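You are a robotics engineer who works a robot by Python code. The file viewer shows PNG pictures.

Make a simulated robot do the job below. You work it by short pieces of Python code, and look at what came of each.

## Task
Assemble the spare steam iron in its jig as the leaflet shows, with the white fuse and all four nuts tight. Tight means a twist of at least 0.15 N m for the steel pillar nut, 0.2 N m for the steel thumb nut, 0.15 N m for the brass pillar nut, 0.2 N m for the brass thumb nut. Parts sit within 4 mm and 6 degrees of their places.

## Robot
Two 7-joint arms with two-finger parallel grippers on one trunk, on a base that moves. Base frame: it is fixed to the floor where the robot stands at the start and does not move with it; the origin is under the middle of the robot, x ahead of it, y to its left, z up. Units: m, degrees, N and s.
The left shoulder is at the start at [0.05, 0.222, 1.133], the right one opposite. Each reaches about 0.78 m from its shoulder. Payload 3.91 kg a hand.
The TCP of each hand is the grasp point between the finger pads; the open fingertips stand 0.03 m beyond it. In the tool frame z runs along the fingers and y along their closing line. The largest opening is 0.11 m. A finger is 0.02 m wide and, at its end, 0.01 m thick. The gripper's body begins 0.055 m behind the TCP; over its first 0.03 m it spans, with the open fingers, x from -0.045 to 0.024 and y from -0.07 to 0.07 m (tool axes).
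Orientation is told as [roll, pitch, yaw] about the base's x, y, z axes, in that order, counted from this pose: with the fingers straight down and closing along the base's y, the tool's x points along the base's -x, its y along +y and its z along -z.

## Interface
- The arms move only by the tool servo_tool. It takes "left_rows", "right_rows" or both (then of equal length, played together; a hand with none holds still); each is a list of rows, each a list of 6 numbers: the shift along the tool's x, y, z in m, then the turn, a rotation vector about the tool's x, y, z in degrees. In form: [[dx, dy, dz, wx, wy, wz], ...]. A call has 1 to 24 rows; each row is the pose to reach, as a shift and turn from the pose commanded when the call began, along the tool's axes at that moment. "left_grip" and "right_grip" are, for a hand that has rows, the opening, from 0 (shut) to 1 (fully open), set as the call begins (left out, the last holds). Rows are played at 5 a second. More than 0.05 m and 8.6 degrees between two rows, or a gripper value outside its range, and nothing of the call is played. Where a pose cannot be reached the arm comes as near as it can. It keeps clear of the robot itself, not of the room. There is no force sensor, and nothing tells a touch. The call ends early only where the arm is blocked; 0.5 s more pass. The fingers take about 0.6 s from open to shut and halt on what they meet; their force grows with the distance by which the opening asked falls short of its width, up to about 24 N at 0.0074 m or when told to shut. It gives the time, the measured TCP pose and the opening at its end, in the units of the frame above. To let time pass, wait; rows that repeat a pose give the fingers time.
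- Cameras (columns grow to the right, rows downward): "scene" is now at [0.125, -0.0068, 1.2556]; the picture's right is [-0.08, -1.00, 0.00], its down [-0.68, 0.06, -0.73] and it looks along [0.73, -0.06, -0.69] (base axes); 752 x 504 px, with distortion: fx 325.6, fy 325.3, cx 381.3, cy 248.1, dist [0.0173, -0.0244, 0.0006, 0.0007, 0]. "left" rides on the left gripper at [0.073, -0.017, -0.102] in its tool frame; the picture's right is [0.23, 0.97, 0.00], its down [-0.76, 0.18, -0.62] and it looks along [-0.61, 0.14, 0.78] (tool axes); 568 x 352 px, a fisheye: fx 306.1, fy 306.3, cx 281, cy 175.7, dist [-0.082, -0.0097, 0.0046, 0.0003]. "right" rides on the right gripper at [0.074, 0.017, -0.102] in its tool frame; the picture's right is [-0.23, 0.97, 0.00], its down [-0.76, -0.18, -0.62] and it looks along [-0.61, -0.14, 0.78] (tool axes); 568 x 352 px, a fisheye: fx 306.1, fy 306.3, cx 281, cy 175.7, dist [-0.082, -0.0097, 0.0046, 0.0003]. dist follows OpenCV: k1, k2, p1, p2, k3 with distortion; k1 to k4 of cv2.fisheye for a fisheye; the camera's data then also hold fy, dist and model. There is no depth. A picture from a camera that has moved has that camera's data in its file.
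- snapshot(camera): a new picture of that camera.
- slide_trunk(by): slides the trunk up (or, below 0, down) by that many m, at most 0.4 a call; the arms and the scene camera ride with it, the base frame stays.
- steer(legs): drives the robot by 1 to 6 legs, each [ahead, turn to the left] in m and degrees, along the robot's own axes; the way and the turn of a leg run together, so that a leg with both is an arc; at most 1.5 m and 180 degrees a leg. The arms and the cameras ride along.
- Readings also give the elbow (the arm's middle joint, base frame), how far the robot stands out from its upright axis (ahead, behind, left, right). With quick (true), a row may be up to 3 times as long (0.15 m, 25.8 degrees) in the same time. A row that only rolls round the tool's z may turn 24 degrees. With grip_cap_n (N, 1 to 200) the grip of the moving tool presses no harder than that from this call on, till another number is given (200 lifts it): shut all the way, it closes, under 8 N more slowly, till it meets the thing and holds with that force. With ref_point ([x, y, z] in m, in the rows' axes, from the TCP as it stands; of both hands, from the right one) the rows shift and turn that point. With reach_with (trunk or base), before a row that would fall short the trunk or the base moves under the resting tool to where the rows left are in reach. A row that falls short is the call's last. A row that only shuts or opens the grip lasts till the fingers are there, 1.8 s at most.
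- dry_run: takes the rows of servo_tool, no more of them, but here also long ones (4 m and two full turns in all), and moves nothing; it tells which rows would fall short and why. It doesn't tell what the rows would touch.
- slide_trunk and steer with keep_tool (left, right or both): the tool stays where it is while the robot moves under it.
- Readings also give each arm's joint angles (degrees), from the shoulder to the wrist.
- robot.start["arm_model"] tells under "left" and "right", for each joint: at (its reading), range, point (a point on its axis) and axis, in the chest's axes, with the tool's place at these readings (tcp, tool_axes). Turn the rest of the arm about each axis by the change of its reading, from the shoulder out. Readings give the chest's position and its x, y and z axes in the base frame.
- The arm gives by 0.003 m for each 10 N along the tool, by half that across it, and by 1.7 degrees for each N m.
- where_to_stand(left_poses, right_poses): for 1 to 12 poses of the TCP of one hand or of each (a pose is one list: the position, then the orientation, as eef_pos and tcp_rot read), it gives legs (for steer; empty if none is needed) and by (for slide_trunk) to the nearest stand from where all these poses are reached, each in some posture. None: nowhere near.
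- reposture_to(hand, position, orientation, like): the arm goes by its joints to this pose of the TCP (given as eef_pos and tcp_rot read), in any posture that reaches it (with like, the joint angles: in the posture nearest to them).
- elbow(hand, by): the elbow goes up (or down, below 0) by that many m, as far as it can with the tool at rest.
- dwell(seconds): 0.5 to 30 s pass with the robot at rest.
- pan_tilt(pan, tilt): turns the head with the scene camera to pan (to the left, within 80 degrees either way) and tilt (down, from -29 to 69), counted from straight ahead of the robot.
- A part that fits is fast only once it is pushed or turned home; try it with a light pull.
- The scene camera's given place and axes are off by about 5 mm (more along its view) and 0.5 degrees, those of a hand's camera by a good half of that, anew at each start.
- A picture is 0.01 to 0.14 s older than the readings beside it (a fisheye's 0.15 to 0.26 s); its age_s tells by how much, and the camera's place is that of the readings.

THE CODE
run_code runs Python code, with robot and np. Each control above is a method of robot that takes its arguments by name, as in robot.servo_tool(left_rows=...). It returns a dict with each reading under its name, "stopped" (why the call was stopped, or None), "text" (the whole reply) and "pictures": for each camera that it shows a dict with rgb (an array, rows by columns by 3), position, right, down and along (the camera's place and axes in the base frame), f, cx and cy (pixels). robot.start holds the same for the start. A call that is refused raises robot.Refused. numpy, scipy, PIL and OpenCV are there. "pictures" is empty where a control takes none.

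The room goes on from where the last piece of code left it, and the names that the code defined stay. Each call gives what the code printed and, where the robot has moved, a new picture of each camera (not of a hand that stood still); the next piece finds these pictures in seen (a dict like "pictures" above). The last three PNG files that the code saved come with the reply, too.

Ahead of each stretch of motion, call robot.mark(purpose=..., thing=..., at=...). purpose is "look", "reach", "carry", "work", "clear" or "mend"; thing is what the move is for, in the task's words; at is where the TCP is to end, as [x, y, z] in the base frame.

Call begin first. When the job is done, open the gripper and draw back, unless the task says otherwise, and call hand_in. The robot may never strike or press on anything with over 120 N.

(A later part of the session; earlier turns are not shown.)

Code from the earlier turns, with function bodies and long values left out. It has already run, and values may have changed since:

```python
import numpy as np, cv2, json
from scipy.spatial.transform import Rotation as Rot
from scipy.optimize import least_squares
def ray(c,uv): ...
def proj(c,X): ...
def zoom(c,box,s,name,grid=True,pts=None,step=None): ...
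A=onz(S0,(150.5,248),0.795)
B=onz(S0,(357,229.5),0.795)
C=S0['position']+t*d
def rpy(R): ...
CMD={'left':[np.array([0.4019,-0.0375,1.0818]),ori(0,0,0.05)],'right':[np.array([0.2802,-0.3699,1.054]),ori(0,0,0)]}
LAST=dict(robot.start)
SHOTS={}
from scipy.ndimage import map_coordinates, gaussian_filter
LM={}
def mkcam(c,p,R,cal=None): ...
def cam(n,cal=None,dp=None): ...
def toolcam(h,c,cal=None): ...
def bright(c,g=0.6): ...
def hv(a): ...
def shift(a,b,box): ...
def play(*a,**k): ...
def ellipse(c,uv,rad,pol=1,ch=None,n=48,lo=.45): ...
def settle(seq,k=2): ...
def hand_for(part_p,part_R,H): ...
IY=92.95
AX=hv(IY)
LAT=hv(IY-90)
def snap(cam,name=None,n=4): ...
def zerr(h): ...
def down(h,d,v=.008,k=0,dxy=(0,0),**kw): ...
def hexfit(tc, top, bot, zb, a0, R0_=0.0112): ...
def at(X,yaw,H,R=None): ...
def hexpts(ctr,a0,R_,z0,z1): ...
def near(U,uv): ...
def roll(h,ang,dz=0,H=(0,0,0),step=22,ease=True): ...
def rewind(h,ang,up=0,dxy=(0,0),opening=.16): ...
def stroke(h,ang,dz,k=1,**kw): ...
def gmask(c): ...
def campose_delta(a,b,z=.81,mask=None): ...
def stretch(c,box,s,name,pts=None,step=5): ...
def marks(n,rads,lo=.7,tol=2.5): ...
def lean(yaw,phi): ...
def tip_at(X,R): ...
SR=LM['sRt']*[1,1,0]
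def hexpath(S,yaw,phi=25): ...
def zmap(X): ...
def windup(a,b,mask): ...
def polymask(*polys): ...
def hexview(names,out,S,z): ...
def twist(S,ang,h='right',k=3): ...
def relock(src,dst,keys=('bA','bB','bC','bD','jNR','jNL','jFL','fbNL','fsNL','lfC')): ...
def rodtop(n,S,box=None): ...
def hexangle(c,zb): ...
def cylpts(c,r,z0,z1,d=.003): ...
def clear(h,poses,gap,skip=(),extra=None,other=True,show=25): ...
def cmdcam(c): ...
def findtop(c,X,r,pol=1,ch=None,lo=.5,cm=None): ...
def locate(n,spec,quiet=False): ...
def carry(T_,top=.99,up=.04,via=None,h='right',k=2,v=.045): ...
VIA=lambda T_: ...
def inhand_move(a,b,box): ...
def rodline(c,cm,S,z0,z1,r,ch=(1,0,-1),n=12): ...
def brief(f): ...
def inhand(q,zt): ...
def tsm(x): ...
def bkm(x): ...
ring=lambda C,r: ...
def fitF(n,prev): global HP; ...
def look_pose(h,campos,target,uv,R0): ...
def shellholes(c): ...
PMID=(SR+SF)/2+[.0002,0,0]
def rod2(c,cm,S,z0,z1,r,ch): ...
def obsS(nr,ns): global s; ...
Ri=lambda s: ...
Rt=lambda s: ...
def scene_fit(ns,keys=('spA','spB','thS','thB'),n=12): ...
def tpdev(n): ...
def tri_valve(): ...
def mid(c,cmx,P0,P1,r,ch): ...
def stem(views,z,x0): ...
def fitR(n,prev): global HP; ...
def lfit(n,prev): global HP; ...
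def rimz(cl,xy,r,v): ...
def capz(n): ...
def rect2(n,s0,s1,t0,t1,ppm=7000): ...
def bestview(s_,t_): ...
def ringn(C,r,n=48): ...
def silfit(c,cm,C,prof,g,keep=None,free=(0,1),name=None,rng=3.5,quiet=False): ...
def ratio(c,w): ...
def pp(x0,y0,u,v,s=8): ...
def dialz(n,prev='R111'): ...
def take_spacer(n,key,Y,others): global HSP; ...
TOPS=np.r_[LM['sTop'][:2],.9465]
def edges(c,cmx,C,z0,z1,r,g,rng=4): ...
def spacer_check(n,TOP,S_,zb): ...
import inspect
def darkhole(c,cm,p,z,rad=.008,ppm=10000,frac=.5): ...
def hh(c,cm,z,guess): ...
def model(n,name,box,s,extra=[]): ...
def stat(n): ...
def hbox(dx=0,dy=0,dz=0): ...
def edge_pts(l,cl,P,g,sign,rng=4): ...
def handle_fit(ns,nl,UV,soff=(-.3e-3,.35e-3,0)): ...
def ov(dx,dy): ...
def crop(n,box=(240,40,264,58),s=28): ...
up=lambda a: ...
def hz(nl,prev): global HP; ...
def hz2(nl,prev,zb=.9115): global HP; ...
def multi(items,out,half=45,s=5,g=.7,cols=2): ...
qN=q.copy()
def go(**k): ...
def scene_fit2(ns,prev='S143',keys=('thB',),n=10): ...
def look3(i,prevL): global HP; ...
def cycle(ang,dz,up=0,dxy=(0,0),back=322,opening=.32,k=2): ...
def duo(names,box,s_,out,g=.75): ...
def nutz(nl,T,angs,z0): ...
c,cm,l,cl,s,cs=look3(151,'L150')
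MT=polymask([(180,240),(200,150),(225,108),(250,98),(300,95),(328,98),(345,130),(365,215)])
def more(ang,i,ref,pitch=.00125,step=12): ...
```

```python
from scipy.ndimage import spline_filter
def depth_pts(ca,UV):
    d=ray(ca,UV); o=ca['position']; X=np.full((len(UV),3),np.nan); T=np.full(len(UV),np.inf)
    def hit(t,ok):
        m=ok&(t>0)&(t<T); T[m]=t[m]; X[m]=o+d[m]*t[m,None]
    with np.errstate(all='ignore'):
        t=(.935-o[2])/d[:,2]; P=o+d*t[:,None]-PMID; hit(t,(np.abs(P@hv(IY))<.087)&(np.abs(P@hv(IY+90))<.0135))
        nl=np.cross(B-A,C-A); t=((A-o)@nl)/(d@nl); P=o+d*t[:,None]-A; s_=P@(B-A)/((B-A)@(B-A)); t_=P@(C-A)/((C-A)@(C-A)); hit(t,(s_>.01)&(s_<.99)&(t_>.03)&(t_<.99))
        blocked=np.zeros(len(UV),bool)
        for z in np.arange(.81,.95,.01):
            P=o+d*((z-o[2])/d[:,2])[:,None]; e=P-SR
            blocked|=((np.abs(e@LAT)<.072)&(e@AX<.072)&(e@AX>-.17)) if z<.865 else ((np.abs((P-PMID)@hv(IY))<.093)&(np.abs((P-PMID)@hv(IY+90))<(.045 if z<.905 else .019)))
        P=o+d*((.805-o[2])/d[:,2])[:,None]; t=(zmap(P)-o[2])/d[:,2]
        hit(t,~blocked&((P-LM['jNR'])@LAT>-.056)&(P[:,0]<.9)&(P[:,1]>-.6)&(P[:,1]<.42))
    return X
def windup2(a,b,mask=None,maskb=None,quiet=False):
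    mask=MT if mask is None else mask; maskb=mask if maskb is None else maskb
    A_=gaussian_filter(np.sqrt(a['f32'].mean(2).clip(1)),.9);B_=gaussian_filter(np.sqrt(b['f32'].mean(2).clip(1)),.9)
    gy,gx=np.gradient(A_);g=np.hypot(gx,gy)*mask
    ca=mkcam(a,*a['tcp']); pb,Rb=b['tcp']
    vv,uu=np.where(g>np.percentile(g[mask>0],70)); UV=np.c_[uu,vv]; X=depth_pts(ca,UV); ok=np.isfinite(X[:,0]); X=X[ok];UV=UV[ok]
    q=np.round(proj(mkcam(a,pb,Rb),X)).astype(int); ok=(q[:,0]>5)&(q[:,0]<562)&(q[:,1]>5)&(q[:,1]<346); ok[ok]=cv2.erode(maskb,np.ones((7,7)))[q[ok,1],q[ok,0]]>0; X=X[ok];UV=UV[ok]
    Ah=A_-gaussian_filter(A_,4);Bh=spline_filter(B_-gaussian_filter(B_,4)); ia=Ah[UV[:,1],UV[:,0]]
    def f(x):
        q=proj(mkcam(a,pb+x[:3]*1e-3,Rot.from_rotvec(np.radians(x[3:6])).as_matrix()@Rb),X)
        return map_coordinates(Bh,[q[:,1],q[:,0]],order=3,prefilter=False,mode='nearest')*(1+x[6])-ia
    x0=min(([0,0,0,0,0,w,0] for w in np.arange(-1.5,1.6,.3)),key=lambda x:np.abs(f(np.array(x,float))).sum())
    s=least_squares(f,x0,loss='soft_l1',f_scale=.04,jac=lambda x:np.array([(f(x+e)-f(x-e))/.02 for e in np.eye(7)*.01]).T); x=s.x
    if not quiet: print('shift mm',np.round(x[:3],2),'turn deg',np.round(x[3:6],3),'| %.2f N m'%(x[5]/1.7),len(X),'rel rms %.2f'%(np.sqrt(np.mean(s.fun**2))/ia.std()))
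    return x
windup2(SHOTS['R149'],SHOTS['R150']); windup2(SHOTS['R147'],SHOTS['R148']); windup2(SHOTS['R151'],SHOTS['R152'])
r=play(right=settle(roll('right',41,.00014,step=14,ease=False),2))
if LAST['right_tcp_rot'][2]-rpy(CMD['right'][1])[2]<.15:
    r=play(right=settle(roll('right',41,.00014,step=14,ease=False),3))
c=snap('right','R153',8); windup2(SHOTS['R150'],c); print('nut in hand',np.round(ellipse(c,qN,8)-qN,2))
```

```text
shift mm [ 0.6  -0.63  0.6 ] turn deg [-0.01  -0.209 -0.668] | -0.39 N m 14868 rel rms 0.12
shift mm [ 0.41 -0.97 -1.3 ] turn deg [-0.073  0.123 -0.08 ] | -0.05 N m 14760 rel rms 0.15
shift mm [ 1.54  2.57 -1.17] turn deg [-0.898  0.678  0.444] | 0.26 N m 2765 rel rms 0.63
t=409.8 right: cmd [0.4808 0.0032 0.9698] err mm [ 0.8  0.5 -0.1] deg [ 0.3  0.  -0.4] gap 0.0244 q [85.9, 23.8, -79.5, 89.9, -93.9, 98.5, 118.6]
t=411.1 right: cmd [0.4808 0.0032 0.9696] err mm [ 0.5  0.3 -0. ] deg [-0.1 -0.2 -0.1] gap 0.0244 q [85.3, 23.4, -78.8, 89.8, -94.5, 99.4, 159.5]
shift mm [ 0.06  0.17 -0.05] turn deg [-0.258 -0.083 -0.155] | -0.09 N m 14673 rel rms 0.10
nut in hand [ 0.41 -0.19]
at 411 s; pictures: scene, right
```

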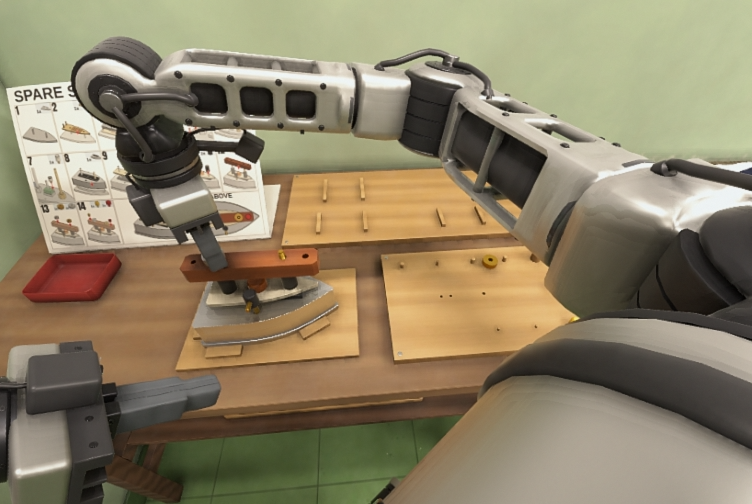

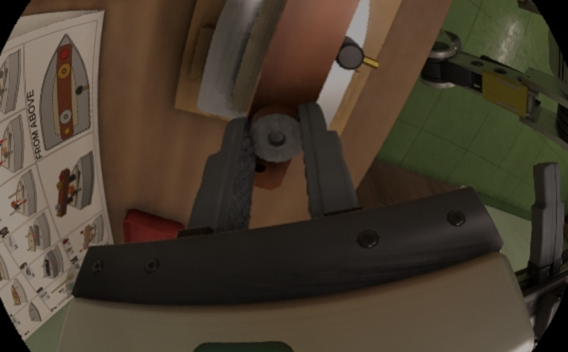

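```python
l=snap('left','L153',8); HP=[1.5]*3+[.25]*3; lfit('L153','L150'); HP=[.7]*3+[.15]*3
nutz('L153',TOPS,[-20,-30,-40,-50],.9495)
def yerr(): return (LAST['right_tcp_rot'][2]-rpy(CMD['right'][1])[2]+180)%360-180
rewind('right',164,up=.0003,opening=.32)
r=play(right=settle([CMD['right']]+roll('right',41,.00014,step=14,ease=False),2),rg=0); n=1
while yerr()<.1 and n<4:
    r=play(right=settle(roll('right',41,.00014,step=14,ease=False),2)); n+=1
print(n,yerr(),rpy(CMD['right'][1]))
c=snap('right','R154',8); print('nut in hand',np.round(ellipse(c,qN,8)-qN,2))
```

```text
L153 dp [-0.72 -0.32 -1.33 -0.07  0.07  0.12] res [ 0.4  0.   0.3  0.2 -0.3 -0.7 -0.1 -1.   0.9  1.  -0.6 -0.7  0.3  0.3 -0.7  0.5]
L153 top [0.9494 0.9493 0.9494 0.9497] disc bottom [0.9394 0.9395 0.9389 0.9386]
t=414.0 right: cmd [0.4808 0.0032 0.9699] err mm [ 0.4 -0.  -0. ] deg [-0.   0.1 -0.1] gap 0.0351 q [87.0, 23.8, -81.1, 89.8, -92.7, 97.7, -4.6]
t=415.6 right: cmd [0.4808 0.0032 0.9698] err mm [-0.2 -0.2 -0.2] deg [ 0.1  0.2 -0. ] gap 0.026 q [86.5, 23.7, -80.4, 89.9, -93.2, 98.1, 36.5]
t=416.7 right: cmd [0.4808 0.0032 0.9696] err mm [-0.6  0.3 -0.1] deg [ 0.1 -0.   0.1] gap 0.026 q [85.9, 23.6, -79.6, 89.8, -93.8, 98.7, 77.3]
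t=417.8 right: cmd [0.4808 0.0032 0.9695] err mm [-0.   0.5 -0.7] deg [ 0.2  0.1 -0.1] gap 0.026 q [85.2, 23.5, -78.6, 89.9, -94.4, 99.1, 118.4]
t=418.9 right: cmd [0.4808 0.0032 0.9694] err mm [ 0.9  0.2 -0.4] deg [-0.   0.4  0. ] gap 0.0258 q [84.5, 23.2, -77.7, 89.5, -95.0, 100.1, 159.0]
4 -5.684341886080802e-14 [  0.   0. 124.]
nut in hand [ 0.39 -1.51]
at 419 s; pictures: scene
```

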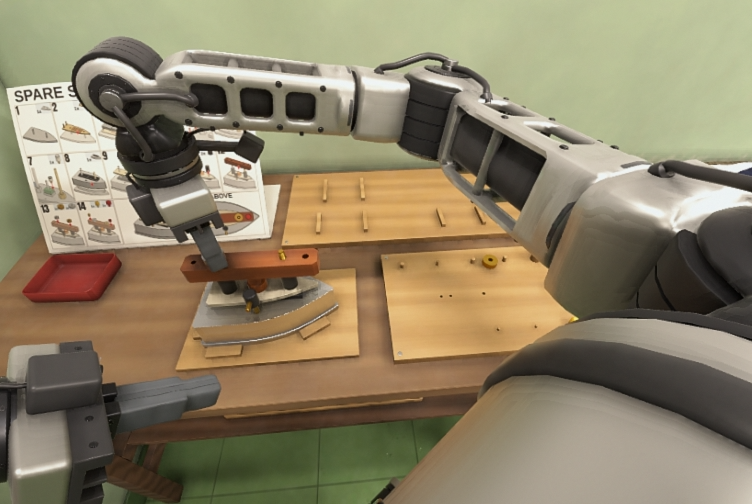

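```python
r=robot.dwell(seconds=.5); LAST.update(r); print(r['right_tcp_rot'],r['right_finger_gap'],r['right_joint angles'])
c=snap('right','R155',12); l=snap('left','L155',8)
windup2(SHOTS['R153'],c); windup2(SHOTS['R150'],c); windup2(SHOTS['R154'],c)
HP=[1.5]*3+[.25]*3; lfit('L155','L150'); HP=[.7]*3+[.15]*3
nutz('L155',TOPS,[-20,-30,-40,-50],.9495)
duo(['L153','L155'],(440,172,475,212),18,'a.png')
duo(['R153','R155'],(240,95,315,170),8,'b.png',g=.6)
```

```text
[0.3, -0.2, 124.0] 0.0258 [84.5, 23.2, -77.7, 89.5, -95.0, 100.1, 159.0]
shift mm [0.11 0.36 0.19] turn deg [-0.062  0.362  0.174] | 0.10 N m 14736 rel rms 0.12
shift mm [-0. -0. -0.] turn deg [-0.  0.  0.] | 0.00 N m 14676 rel rms 0.63
shift mm [-0.02 -0.13 -0.07] turn deg [-0.229 -0.003 -0.799] | -0.47 N m 14796 rel rms 0.11
L155 dp [-0.86 -0.25 -1.24 -0.08  0.08  0.12] res [ 0.3  0.1  0.3  0.2 -0.2 -0.7 -0.1 -0.9  0.9  1.1 -0.6 -0.7  0.3  0.3 -0.7  0.4]
L155 top [0.9515 0.9493 0.9492 0.949 ] disc bottom [0.939  0.9387 0.9389 0.9385]
at 419 s; pictures: scene, a.png, t.png, b.png
```

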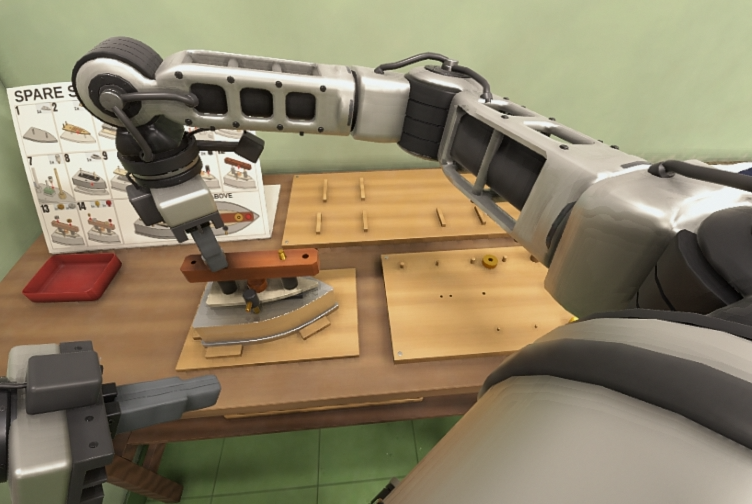

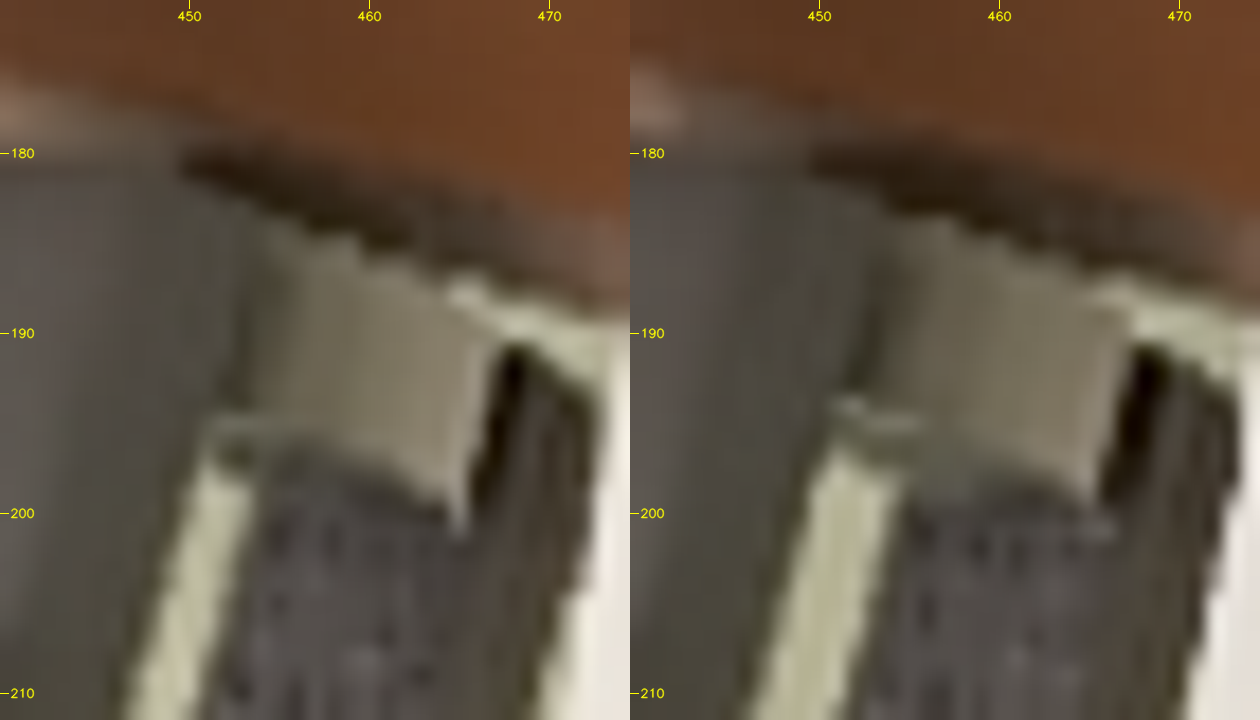

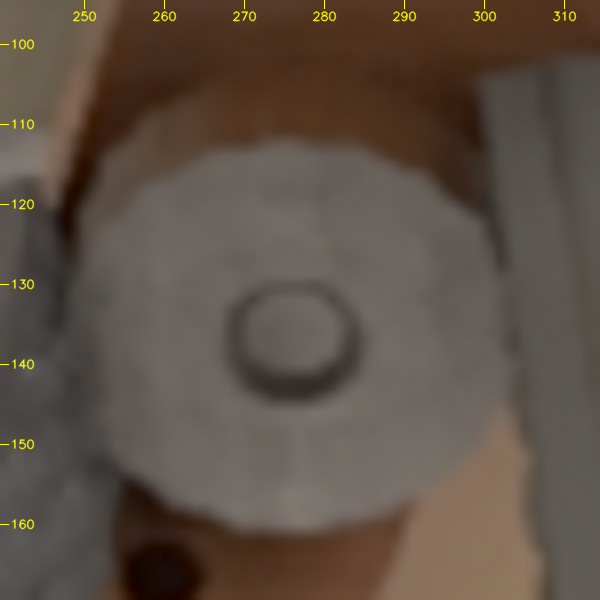

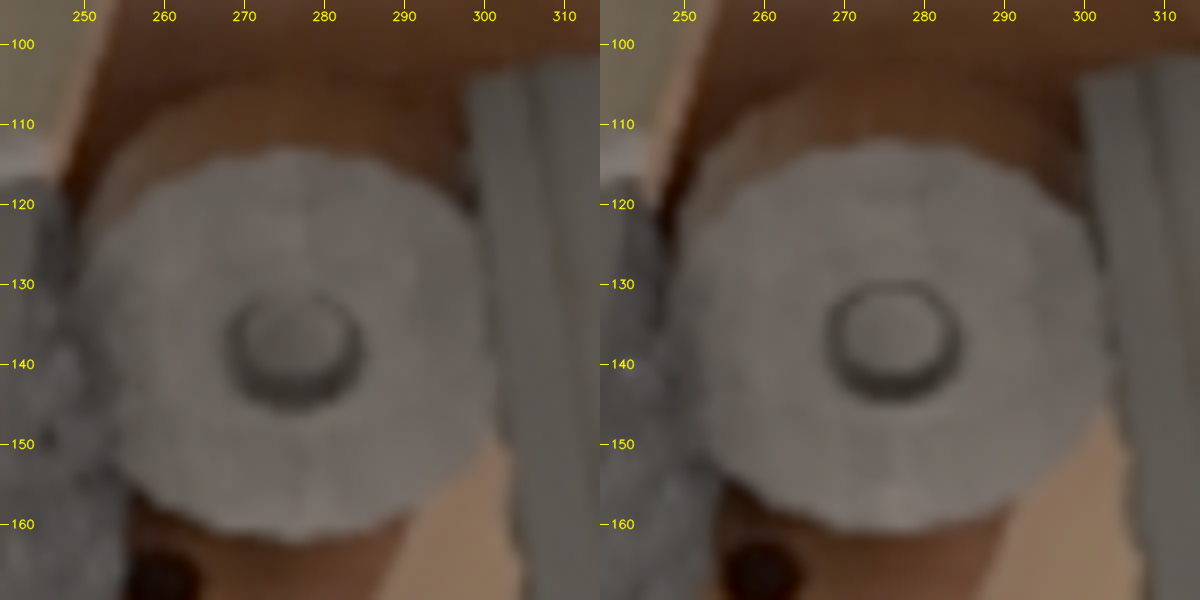

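```python
def knurl(n,show=False):
    c=SHOTS[n]; cm=toolcam('right',c); q=ellipse(c,qN,8); z=.0199
    d=ray(cm,q); O=cm['position']+d*(z-cm['position'][2])/d[2]
    an=np.r_[np.arange(-55,56,1.),np.arange(130,231,1.)]; g=c['f32'][...,2]/(c['f32'].sum(2)+1); gm=c['f32'].mean(2); rr=np.arange(.0115,.0153,.00005); out=[]
    for a_ in an:
        U=proj(cm,O+np.outer(rr,hv(a_))); v=map_coordinates(gm,[U[:,1],U[:,0]],order=3); d_=-np.gradient(v); d_=np.clip(d_-.5*d_.max(),0,None); out.append((rr*d_).sum()/(d_.sum()+1e-9))
    out=np.array(out)*1e3
    for seg in (an<100,an>100): out[seg]-=np.polyval(np.polyfit(an[seg]-an[seg].mean(),out[seg],2),an[seg]-an[seg].mean())
    out=np.clip(out,-.4,.4)
    return {N:(round(float(abs(z_)),3),round(float(np.degrees(np.angle(z_))/N),1)) for N in (12,14,16,18,20,24) for z_ in [2*np.mean(out*np.exp(1j*N*np.radians(an)))]}
for n in ('R147','R148','R149','R150','R151','R152','R153','R154','R155'): print(n,knurl(n))
r=play(right=settle(roll('right',10,0,step=5,ease=False),4))
c=snap('right','R156',12); print(knurl('R156')); windup2(SHOTS['R155'],c); windup2(SHOTS['R153'],c)
duo(['R155','R156'],(240,95,315,170),8,'b.png',g=.6)
```

```text
R147 {12: (0.077, 9.5), 14: (0.09, 8.7), 16: (0.055, -10.1), 18: (0.097, -9.3), 20: (0.126, 7.1), 24: (0.043, -0.9)}
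R148 {12: (0.022, 13.2), 14: (0.116, 8.5), 16: (0.043, 4.0), 18: (0.049, 1.6), 20: (0.119, 4.8), 24: (0.049, -1.4)}
R149 {12: (0.102, -8.2), 14: (0.073, 12.0), 16: (0.072, 8.0), 18: (0.044, -7.7), 20: (0.087, -5.9), 24: (0.05, -1.6)}
R150 {12: (0.05, -3.4), 14: (0.061, -12.8), 16: (0.066, -9.3), 18: (0.153, -5.5), 20: (0.144, -5.2), 24: (0.054, 2.2)}
R151 {12: (0.077, 9.5), 14: (0.127, 10.6), 16: (0.08, -9.6), 18: (0.126, -4.7), 20: (0.103, -4.1), 24: (0.051, -6.5)}
R152 {12: (0.059, 13.4), 14: (0.02, 6.2), 16: (0.074, 1.4), 18: (0.039, -1.1), 20: (0.099, -6.4), 24: (0.068, 1.4)}
R153 {12: (0.043, -6.1), 14: (0.058, -12.8), 16: (0.044, -9.4), 18: (0.155, -5.4), 20: (0.167, -5.4), 24: (0.063, 3.1)}
R154 {12: (0.024, -12.1), 14: (0.069, -11.5), 16: (0.078, -9.3), 18: (0.126, -7.6), 20: (0.132, -7.0), 24: (0.014, -1.5)}
R155 {12: (0.126, -9.0), 14: (0.087, -10.7), 16: (0.082, 7.1), 18: (0.058, 7.6), 20: (0.093, -6.7), 24: (0.031, -4.2)}
t=420.7 right: cmd [0.4808 0.0032 0.9694] err mm [ 1.4 -0.2  1. ] deg [-0.2  0.1 -0.2] gap 0.0259 q [84.3, 23.4, -77.4, 89.7, -95.2, 100.2, 169.3]
{12: (0.018, -1.5), 14: (0.03, 10.8), 16: (0.007, 10.6), 18: (0.064, -0.2), 20: (0.12, 1.1), 24: (0.037, -4.7)}
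shift mm [ 0.2  -1.38 -0.49] turn deg [ 0.126 -0.045 -0.148] | -0.09 N m 12688 rel rms 0.22
shift mm [-0. -0. -0.] turn deg [-0.  0.  0.] | 0.00 N m 12636 rel rms 0.64
at 421 s; pictures: scene, right, t.png, b.png
```

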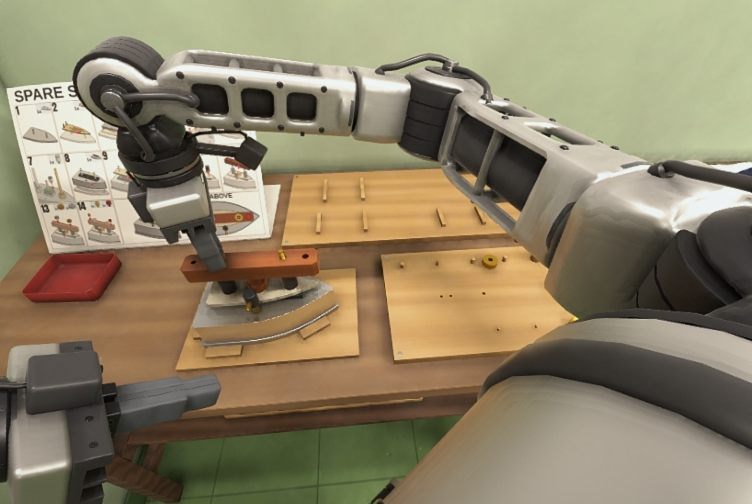

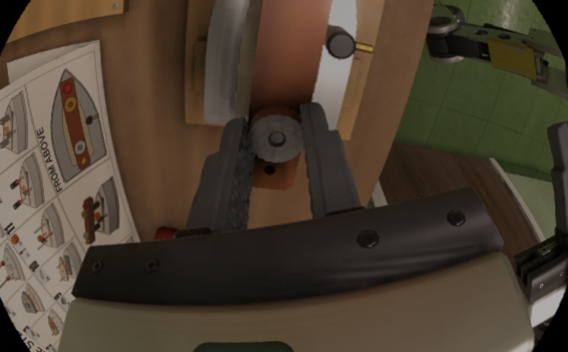

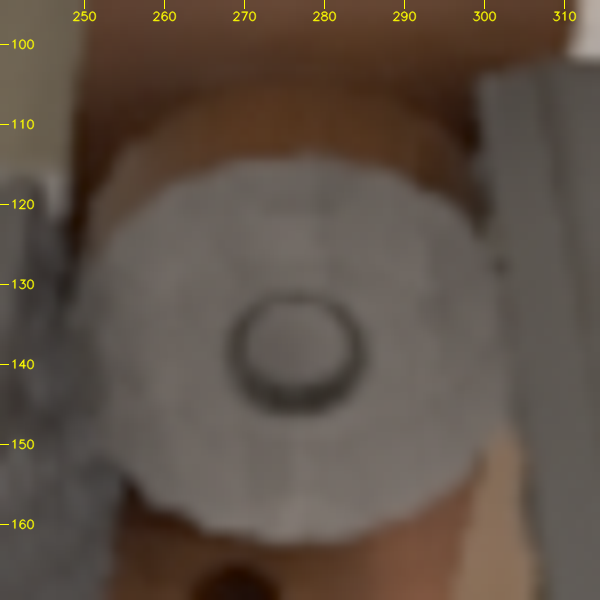

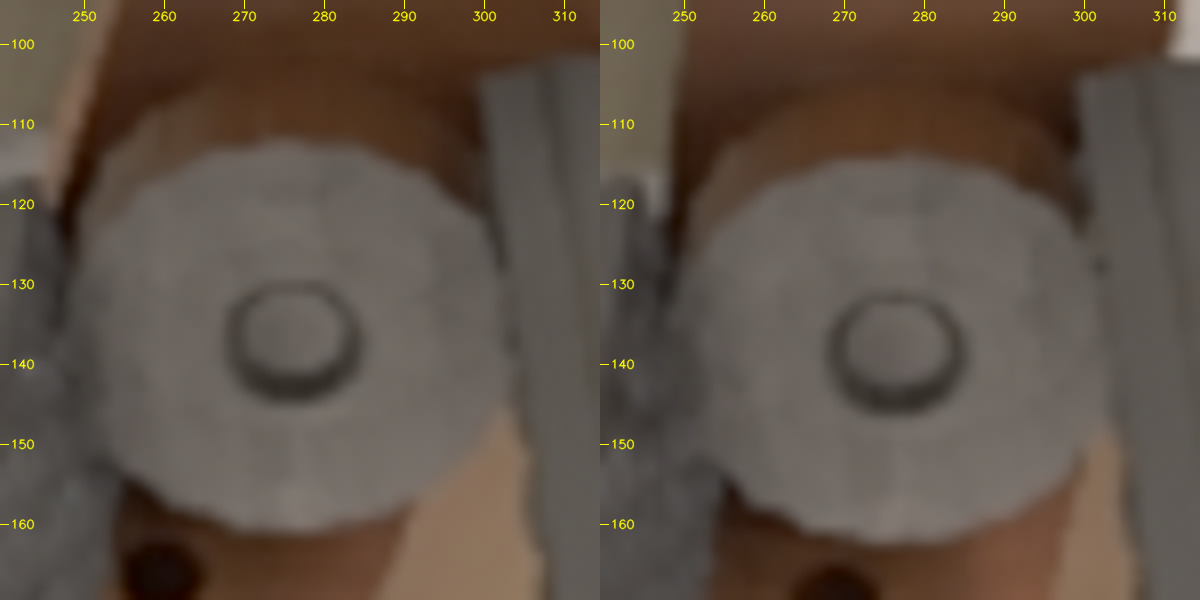

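```python
r=play(right=[CMD['right']]*4,rg=.32)
c=snap('right','R157',12); print(knurl('R157'))
MO=polymask([(165,240),(185,150),(210,108),(250,98),(300,92),(340,95),(360,130),(380,215)])
x=windup2(c,SHOTS['R156'],MO)
duo(['R156','R157'],(240,95,315,170),8,'b.png',g=.6)
```

```text
t=421.9 right: cmd [0.4808 0.0032 0.9694] err mm [ 1.4 -0.2  1. ] deg [-0.2  0.1 -0.2] gap 0.0357 q [84.3, 23.4, -77.4, 89.7, -95.2, 100.2, 169.3]
{12: (0.039, -7.0), 14: (0.069, -12.4), 16: (0.029, 5.6), 18: (0.105, 0.7), 20: (0.11, 0.6), 24: (0.028, 7.2)}
shift mm [-0.  0. -0.] turn deg [0. 0. 0.] | 0.00 N m 14433 rel rms 0.04
at 422 s; pictures: scene, right, t.png, b.png
```

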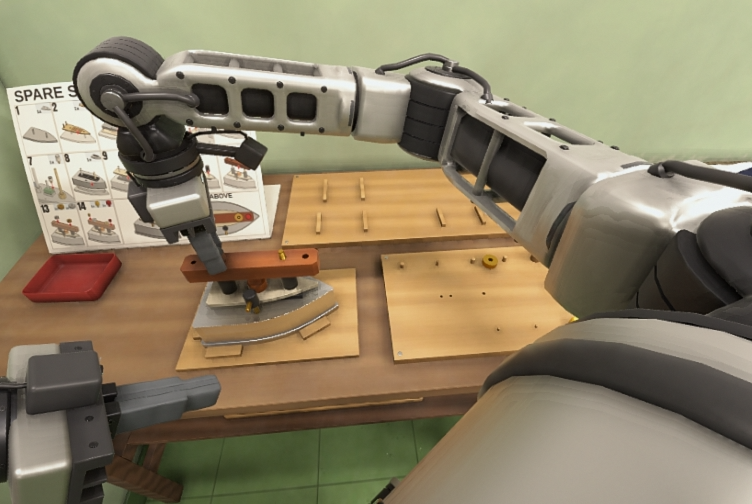

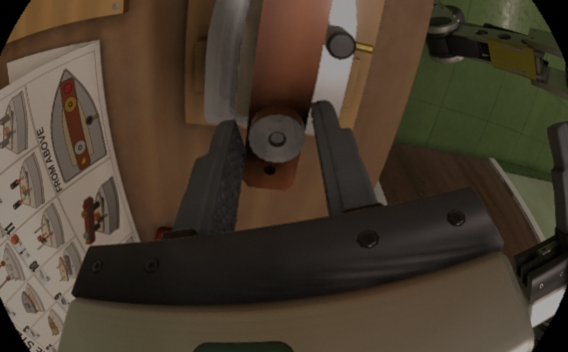

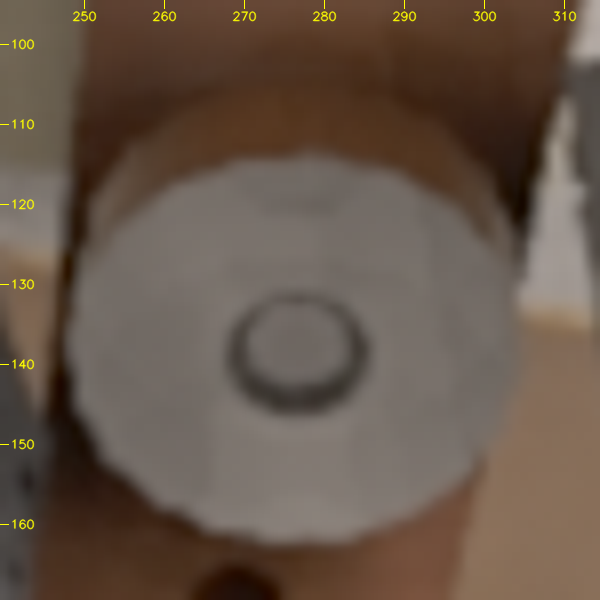

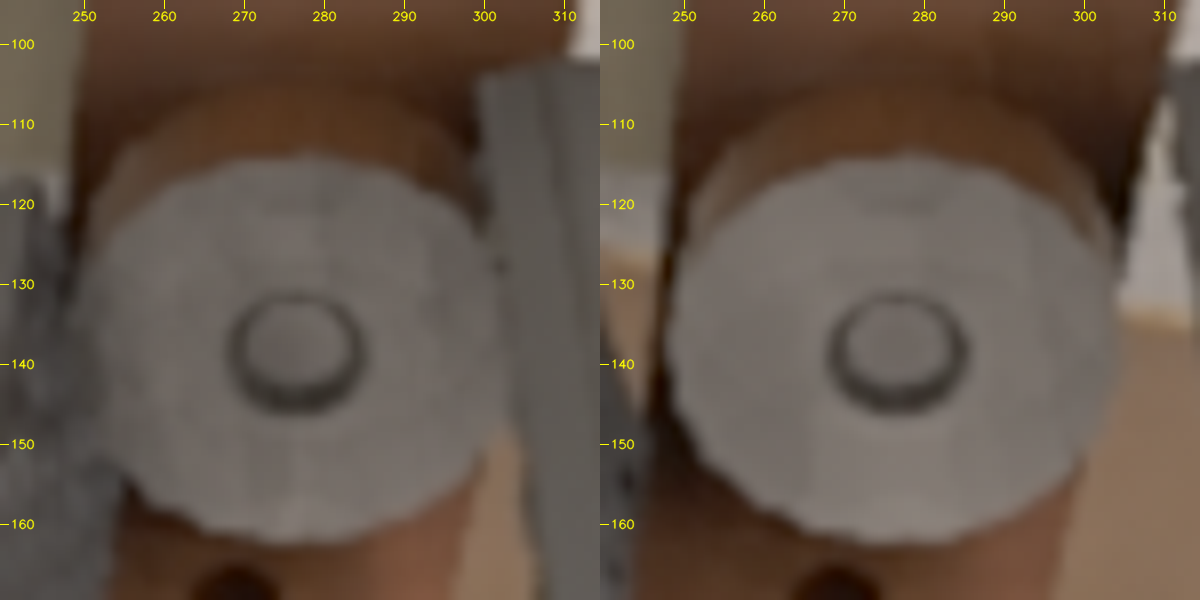

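```python
src=inspect.getsource(windup2).replace("for w in np.arange(-1.5,1.6,.3))","for w in np.arange(-1.45,1.6,.3))").replace("s=least_squares(f,x0,","x0=np.array(x0,float)+[.3,0,0,0,0,0,0]; s=least_squares(f,x0,")
exec(src)
for a,b,m in (('R157','R156',MO),('R153','R155',MT),('R150','R155',MT),('R150','R153',MT),('R155','R156',MT),('R153','R156',MT)):
    print(a,b,end=' '); windup2(SHOTS[a],SHOTS[b],m)
print(shift(SHOTS['R157'],SHOTS['R156'],(20,60,100,200)),shift(SHOTS['R157'],SHOTS['R156'],(430,20,520,160)),shift(SHOTS['R157'],SHOTS['R156'],(190,10,380,80)))
```

```text
R157 R156 shift mm [-0.05  0.01 -0.01] turn deg [-0.001 -0.     0.007] | 0.00 N m 14433 rel rms 0.03
R153 R155 shift mm [0.11 0.36 0.19] turn deg [-0.062  0.362  0.174] | 0.10 N m 14736 rel rms 0.12
R150 R155 shift mm [0.14 0.53 0.13] turn deg [-0.322  0.274  0.017] | 0.01 N m 14676 rel rms 0.11
R150 R153 shift mm [ 0.06  0.17 -0.05] turn deg [-0.258 -0.083 -0.155] | -0.09 N m 14673 rel rms 0.10
R155 R156 shift mm [ 0.2  -1.38 -0.49] turn deg [ 0.126 -0.045 -0.148] | -0.09 N m 12688 rel rms 0.22
R153 R156 shift mm [ 0.19 -0.97 -0.26] turn deg [0.045 0.302 0.012] | 0.01 N m 12636 rel rms 0.20
[-0.0401 -0.0304] [-0.0585  0.0041] [-0.0629 -0.0087]
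at 422 s; pictures: none, as the robot has not moved
```

```python
l=snap('left','L157',12); HP=[1.5]*3+[.25]*3; lfit('L157','L150'); HP=[.7]*3+[.15]*3
for n in ('R150','R151','R152','R153','R154','R155','R156','R157'):
    c=SHOTS[n]; g=c['f32'].mean(2); q=ellipse(c,qN,8)
    o=np.arange(-12,12,.05); v=np.mean([map_coordinates(g,[q[1]+o,q[0]+k+o*.03],order=3) for k in(-1.5,-.5,.5,1.5)],0); d=np.gradient(v)
    def cen(m,sg):
        e=np.clip(sg*d[m]-.5*(sg*d[m]).max(),0,None); return (o[m]*e).sum()/e.sum()
    far=cen((o>5.5)&(o<10),1); rod=cen((o>-2)&(o<far-1),-1)
    dark=np.clip(np.median(v[o>9])-v,0,None); m=(o>rod-2)&(o<far+2)
    print(n,'rim',round(q[1]+far,2),'rod edge',round(q[1]+rod,2),'band px',round(far-rod,2),'dark area',round(dark[m].sum()*.05/np.median(v[o>9]),2))
duo(['L153','L155','L157'],(440,172,475,212),14,'a.png')
nutz('L157',TOPS,[10,0,-10,-20,-30,-40,-50,-60],.949)
```

```text
L157 dp [-0.79 -0.25 -1.26 -0.08  0.09  0.11] res [ 0.3  0.   0.3  0.3 -0.3 -0.7 -0.1 -1.   0.9  1.1 -0.6 -0.6  0.3  0.3 -0.7  0.4]
R150 rim 146.33 rod edge 139.33 band px 6.99 dark area 5.46
R151 rim 146.19 rod edge 141.08 band px 5.11 dark area 4.67
R152 rim 146.22 rod edge 139.7 band px 6.52 dark area 4.47
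R153 rim 146.24 rod edge 141.24 band px 5.01 dark area 3.64
R154 rim 144.9 rod edge 140.94 band px 3.96 dark area 3.23
R155 rim 145.04 rod edge 140.98 band px 4.06 dark area 3.32
R156 rim 146.48 rod edge 142.48 band px 4.0 dark area 3.23
R157 rim 146.46 rod edge 142.48 band px 3.98 dark area 3.38
L157 top [0.9496 0.9507 0.9518 0.9496 0.9498 0.9491 0.949  0.9492] disc bottom [0.9389 0.9384 0.9388 0.939  0.9387 0.9389 0.9384 0.9379]
at 422 s; pictures: t.png, a.png
```

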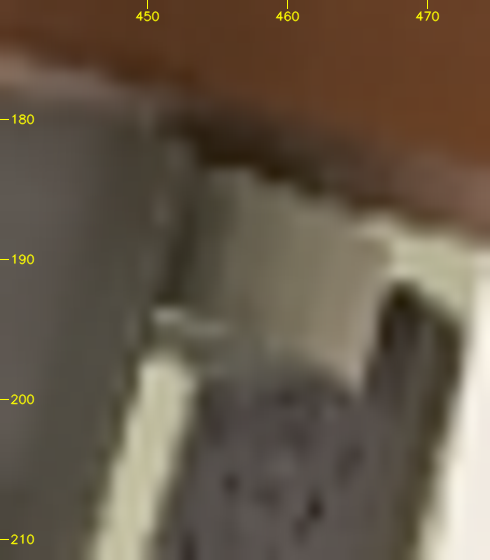

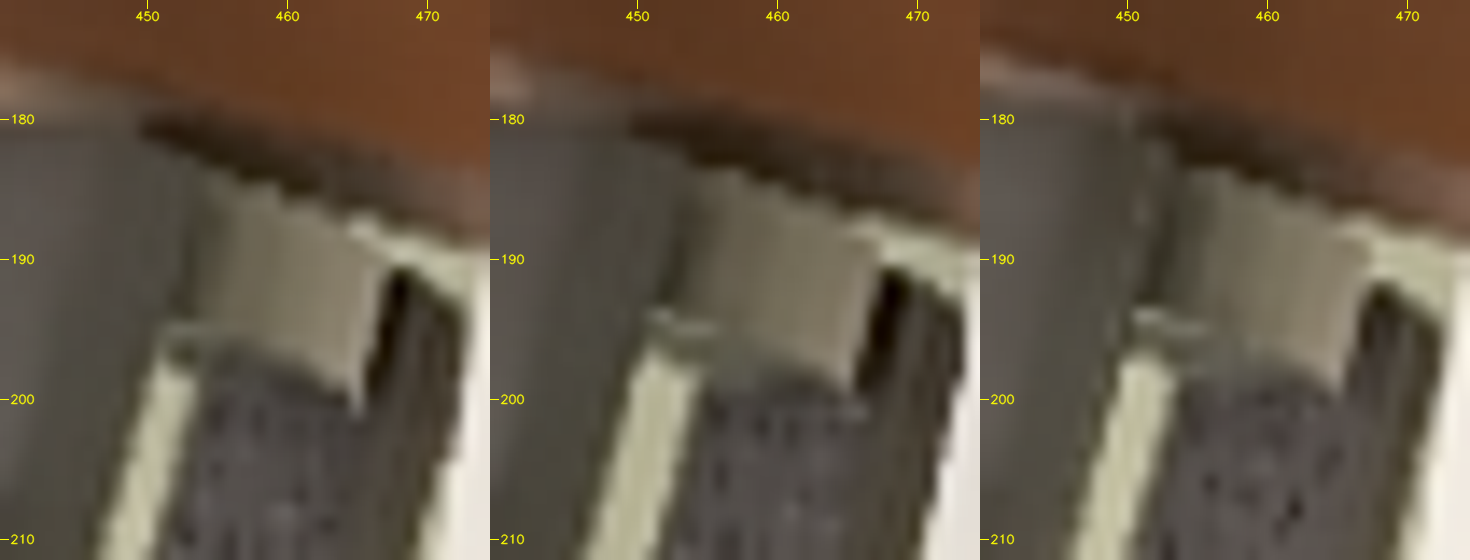

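```python
rewind('right',174,up=.0,opening=.32)
r=play(right=settle([CMD['right']]+roll('right',41,.00014,step=16),3),rg=0); n=1
c=snap('right','R158',8); print(yerr()); windup2(SHOTS['R151'],c)
def band(n):
    c=SHOTS[n]; g=c['f32'].mean(2); q=ellipse(c,qN,8)
    o=np.arange(-12,12,.05); v=np.mean([map_coordinates(g,[q[1]+o,q[0]+k+o*.03],order=3) for k in(-1.5,-.5,.5,1.5)],0); d=np.gradient(v)
    def cen(m,sg):
        e=np.clip(sg*d[m]-.5*(sg*d[m]).max(),0,None); return (o[m]*e).sum()/e.sum()
    far=cen((o>5.5)&(o<10),1); rod=cen((o>-2)&(o<far-1),-1); print(n,'hole',np.round(q,2),'band',round(far-rod,2))
band('R158'); print(rpy(CMD['right'][1]),rpy(SHOTS['R151']['tcp'][1]))
```

```text
t=424.3 right: cmd [0.4808 0.0032 0.9694] err mm [ 1.1 -0.3  0.8] deg [0.1 0.1 0.2] gap 0.0357 q [86.6, 23.9, -80.6, 90.0, -93.1, 97.9, -4.9]
t=426.2 right: cmd [0.4808 0.0032 0.9692] err mm [ 0.5 -0.6  0.4] deg [ 0.2  0.  -0.1] gap 0.0243 q [86.0, 23.8, -79.7, 90.2, -93.7, 98.4, 36.6]
-0.10000000000005116
shift mm [-0.51 -1.78  0.11] turn deg [-0.074  0.134  0.437] | 0.26 N m 8746 rel rms 0.12
R158 hole [275.35 134.4 ] band 3.77
[   0.    0. -113.] [   0.    0. -114.]
at 426 s; pictures: scene, right
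```

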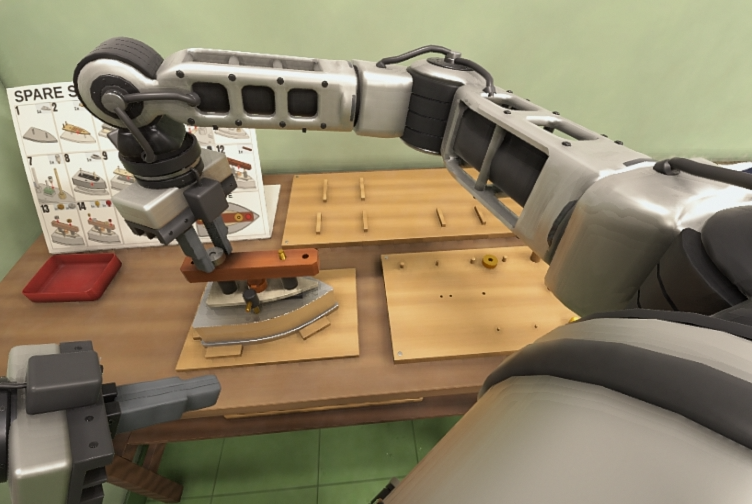

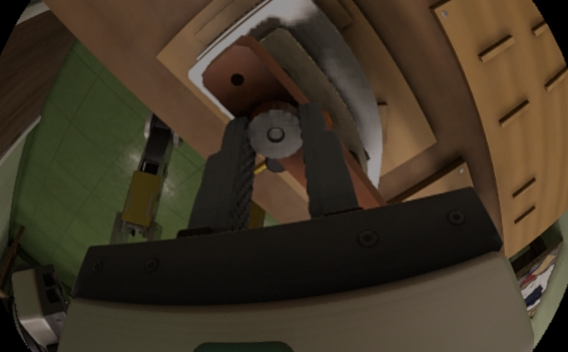

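```python
r=play(right=settle(roll('right',123,.0003,step=18),3))
c=snap('right','R159',12); print(yerr())
for a in ('R150','R153','R155'): windup2(SHOTS[a],c)
band('R159')
l=snap('left','L159',12); HP=[1.5]*3+[.25]*3; lfit('L159','L150'); HP=[.7]*3+[.15]*3
nutz('L159',TOPS,[-20,-30,-40,-50],.949)
duo(['L153','L155','L159'],(440,172,475,212),14,'a.png')
```

```text
t=428.5 right: cmd [0.4808 0.0032 0.9689] err mm [ 2.2 -0.1  1.6] deg [ 0.1  0.4 -0.4] gap 0.0249 q [83.7, 23.4, -76.6, 89.7, -95.7, 100.5, 159.3]
-0.4000000000000341
shift mm [ 0.72 -0.29  0.27] turn deg [-0.071  0.388 -0.489] | -0.29 N m 14615 rel rms 0.11
shift mm [ 0.68 -0.47  0.34] turn deg [ 0.181  0.476 -0.329] | -0.19 N m 14736 rel rms 0.11
shift mm [ 0.59 -0.8   0.15] turn deg [ 0.247  0.119 -0.507] | -0.30 N m 14765 rel rms 0.12
R159 hole [276.64 139.01] band 3.63
L159 dp [-0.8  -0.32 -1.26 -0.08  0.08  0.11] res [ 0.3  0.   0.3  0.3 -0.3 -0.7 -0.1 -0.9  0.9  1.1 -0.6 -0.6  0.2  0.3 -0.5  0.3]
L159 top [0.9489 0.9489 0.949  0.9486] disc bottom [0.9383 0.9386 0.9384 0.9383]
at 429 s; pictures: scene, right, t.png, a.png
```

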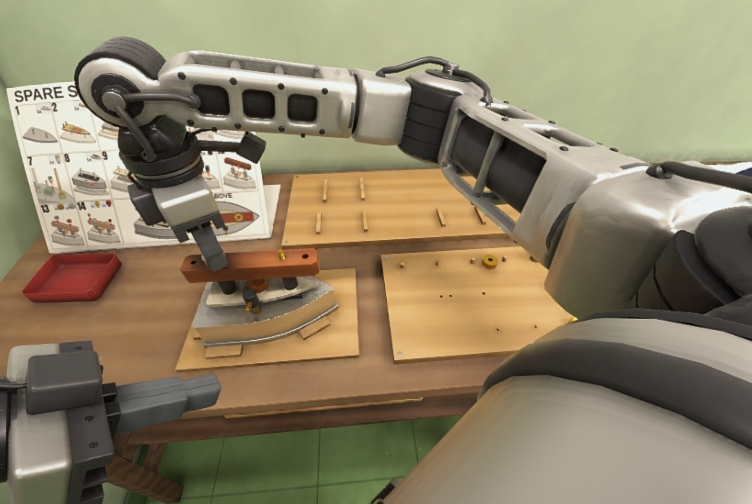

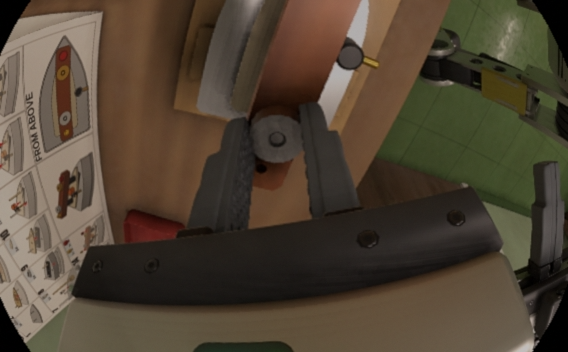

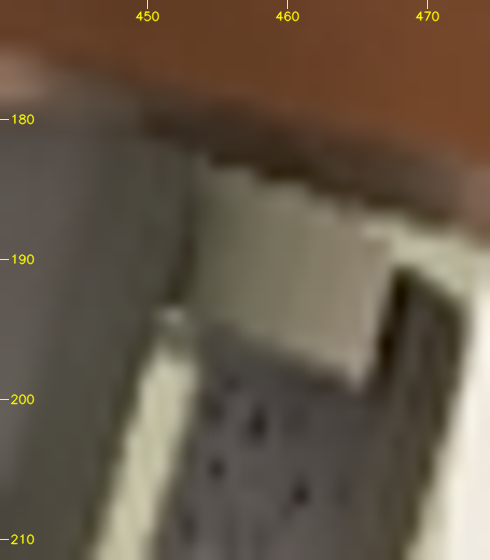

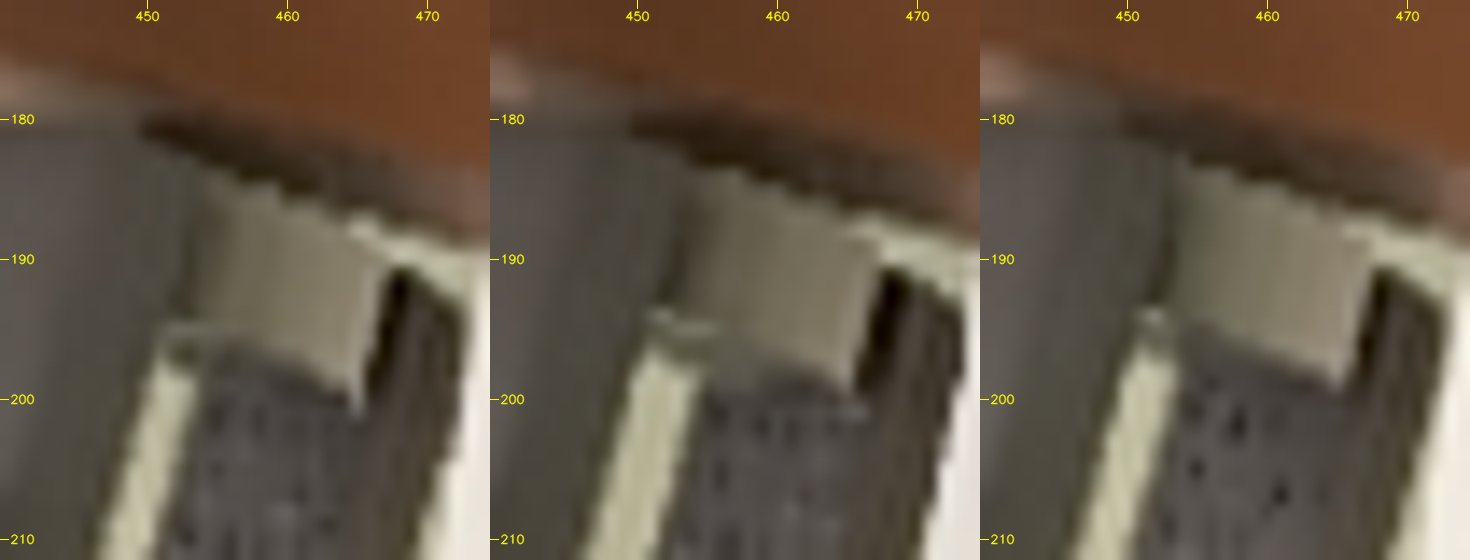

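```python
rewind('right',322,up=.0,opening=.32)
r=play(right=settle([CMD['right']]+roll('right',107,.00037,step=22),2),rg=0); n=1
while yerr()<.35 and n<3:
    r=play(right=settle(roll('right',107.5,.00037,step=22),2)); n+=1
r=play(right=[CMD['right']])
print(n,yerr(),rpy(CMD['right'][1]))
c=snap('right','R160',12); band('R160')
if n==3:
    for a in ('R150','R153','R159'): windup2(SHOTS[a],c)
l=snap('left','L160',12); HP=[1.5]*3+[.25]*3; lfit('L160','L150'); HP=[.7]*3+[.15]*3
nutz('L160',TOPS,[40,30,20,10,0,-10,-20,-30,-40,-50],.9485)
duo(['L159','L160'],(440,172,475,212),14,'a.png')
```

```text
t=432.4 right: cmd [0.4808 0.0032 0.9689] err mm [1.7 0.1 1.2] deg [0.  0.2 0.2] gap 0.0347 q [87.6, 23.9, -82.0, 89.6, -92.0, 97.0, -163.1]
t=434.5 right: cmd [0.4808 0.0032 0.9686] err mm [-0.3  0.8  0.6] deg [ 0.1 -0.  -0. ] gap 0.0244 q [86.5, 23.6, -80.5, 89.7, -93.3, 98.0, -55.7]
t=436.2 right: cmd [0.4808 0.0032 0.9682] err mm [-0.  -0.  -1.1] deg [ 0.2 -0.   0.3] gap 0.026 q [85.1, 23.7, -79.4, 90.1, -94.5, 98.5, 51.6]
t=437.9 right: cmd [0.4808 0.0032 0.9678] err mm [ 0.5 -0.3  0.6] deg [ 0.2 -0.2 -0.4] gap 0.0255 q [83.0, 23.3, -76.4, 90.1, -96.8, 100.6, 159.5]
t=438.2 right: cmd [0.4808 0.0032 0.9678] err mm [ 0.5 -0.3  0.6] deg [ 0.2 -0.2 -0.3] gap 0.0255 q [83.0, 23.3, -76.4, 90.1, -96.8, 100.6, 159.5]
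3 -0.3000000000000398 [  0.   0. 124.]
R160 hole [276.36 139.72] band 3.82
shift mm [ 0.49 -0.16  0.38] turn deg [-0.076 -0.123 -0.394] | -0.23 N m 14508 rel rms 0.11
shift mm [ 0.43 -0.32  0.44] turn deg [ 0.18  -0.037 -0.239] | -0.14 N m 14506 rel rms 0.10
shift mm [-0.23  0.07  0.11] turn deg [ 0.003 -0.511  0.102] | 0.06 N m 14623 rel rms 0.10
L160 dp [-0.78 -0.38 -1.29 -0.06  0.08  0.13] res [ 0.4  0.   0.3  0.2 -0.3 -0.6 -0.1 -0.9  1.   1.  -0.6 -0.7  0.2  0.3 -0.7  0.4]
L160 top [0.9492 0.9506 0.9475 0.9491 0.9513 0.9487 0.9487 0.9488 0.949  0.9489] disc bottom [0.9356 0.9382 0.9376 0.9389 0.9384 0.9388 0.9383 0.9386 0.9389 0.9385]
at 438 s; pictures: scene, t.png, a.png
```

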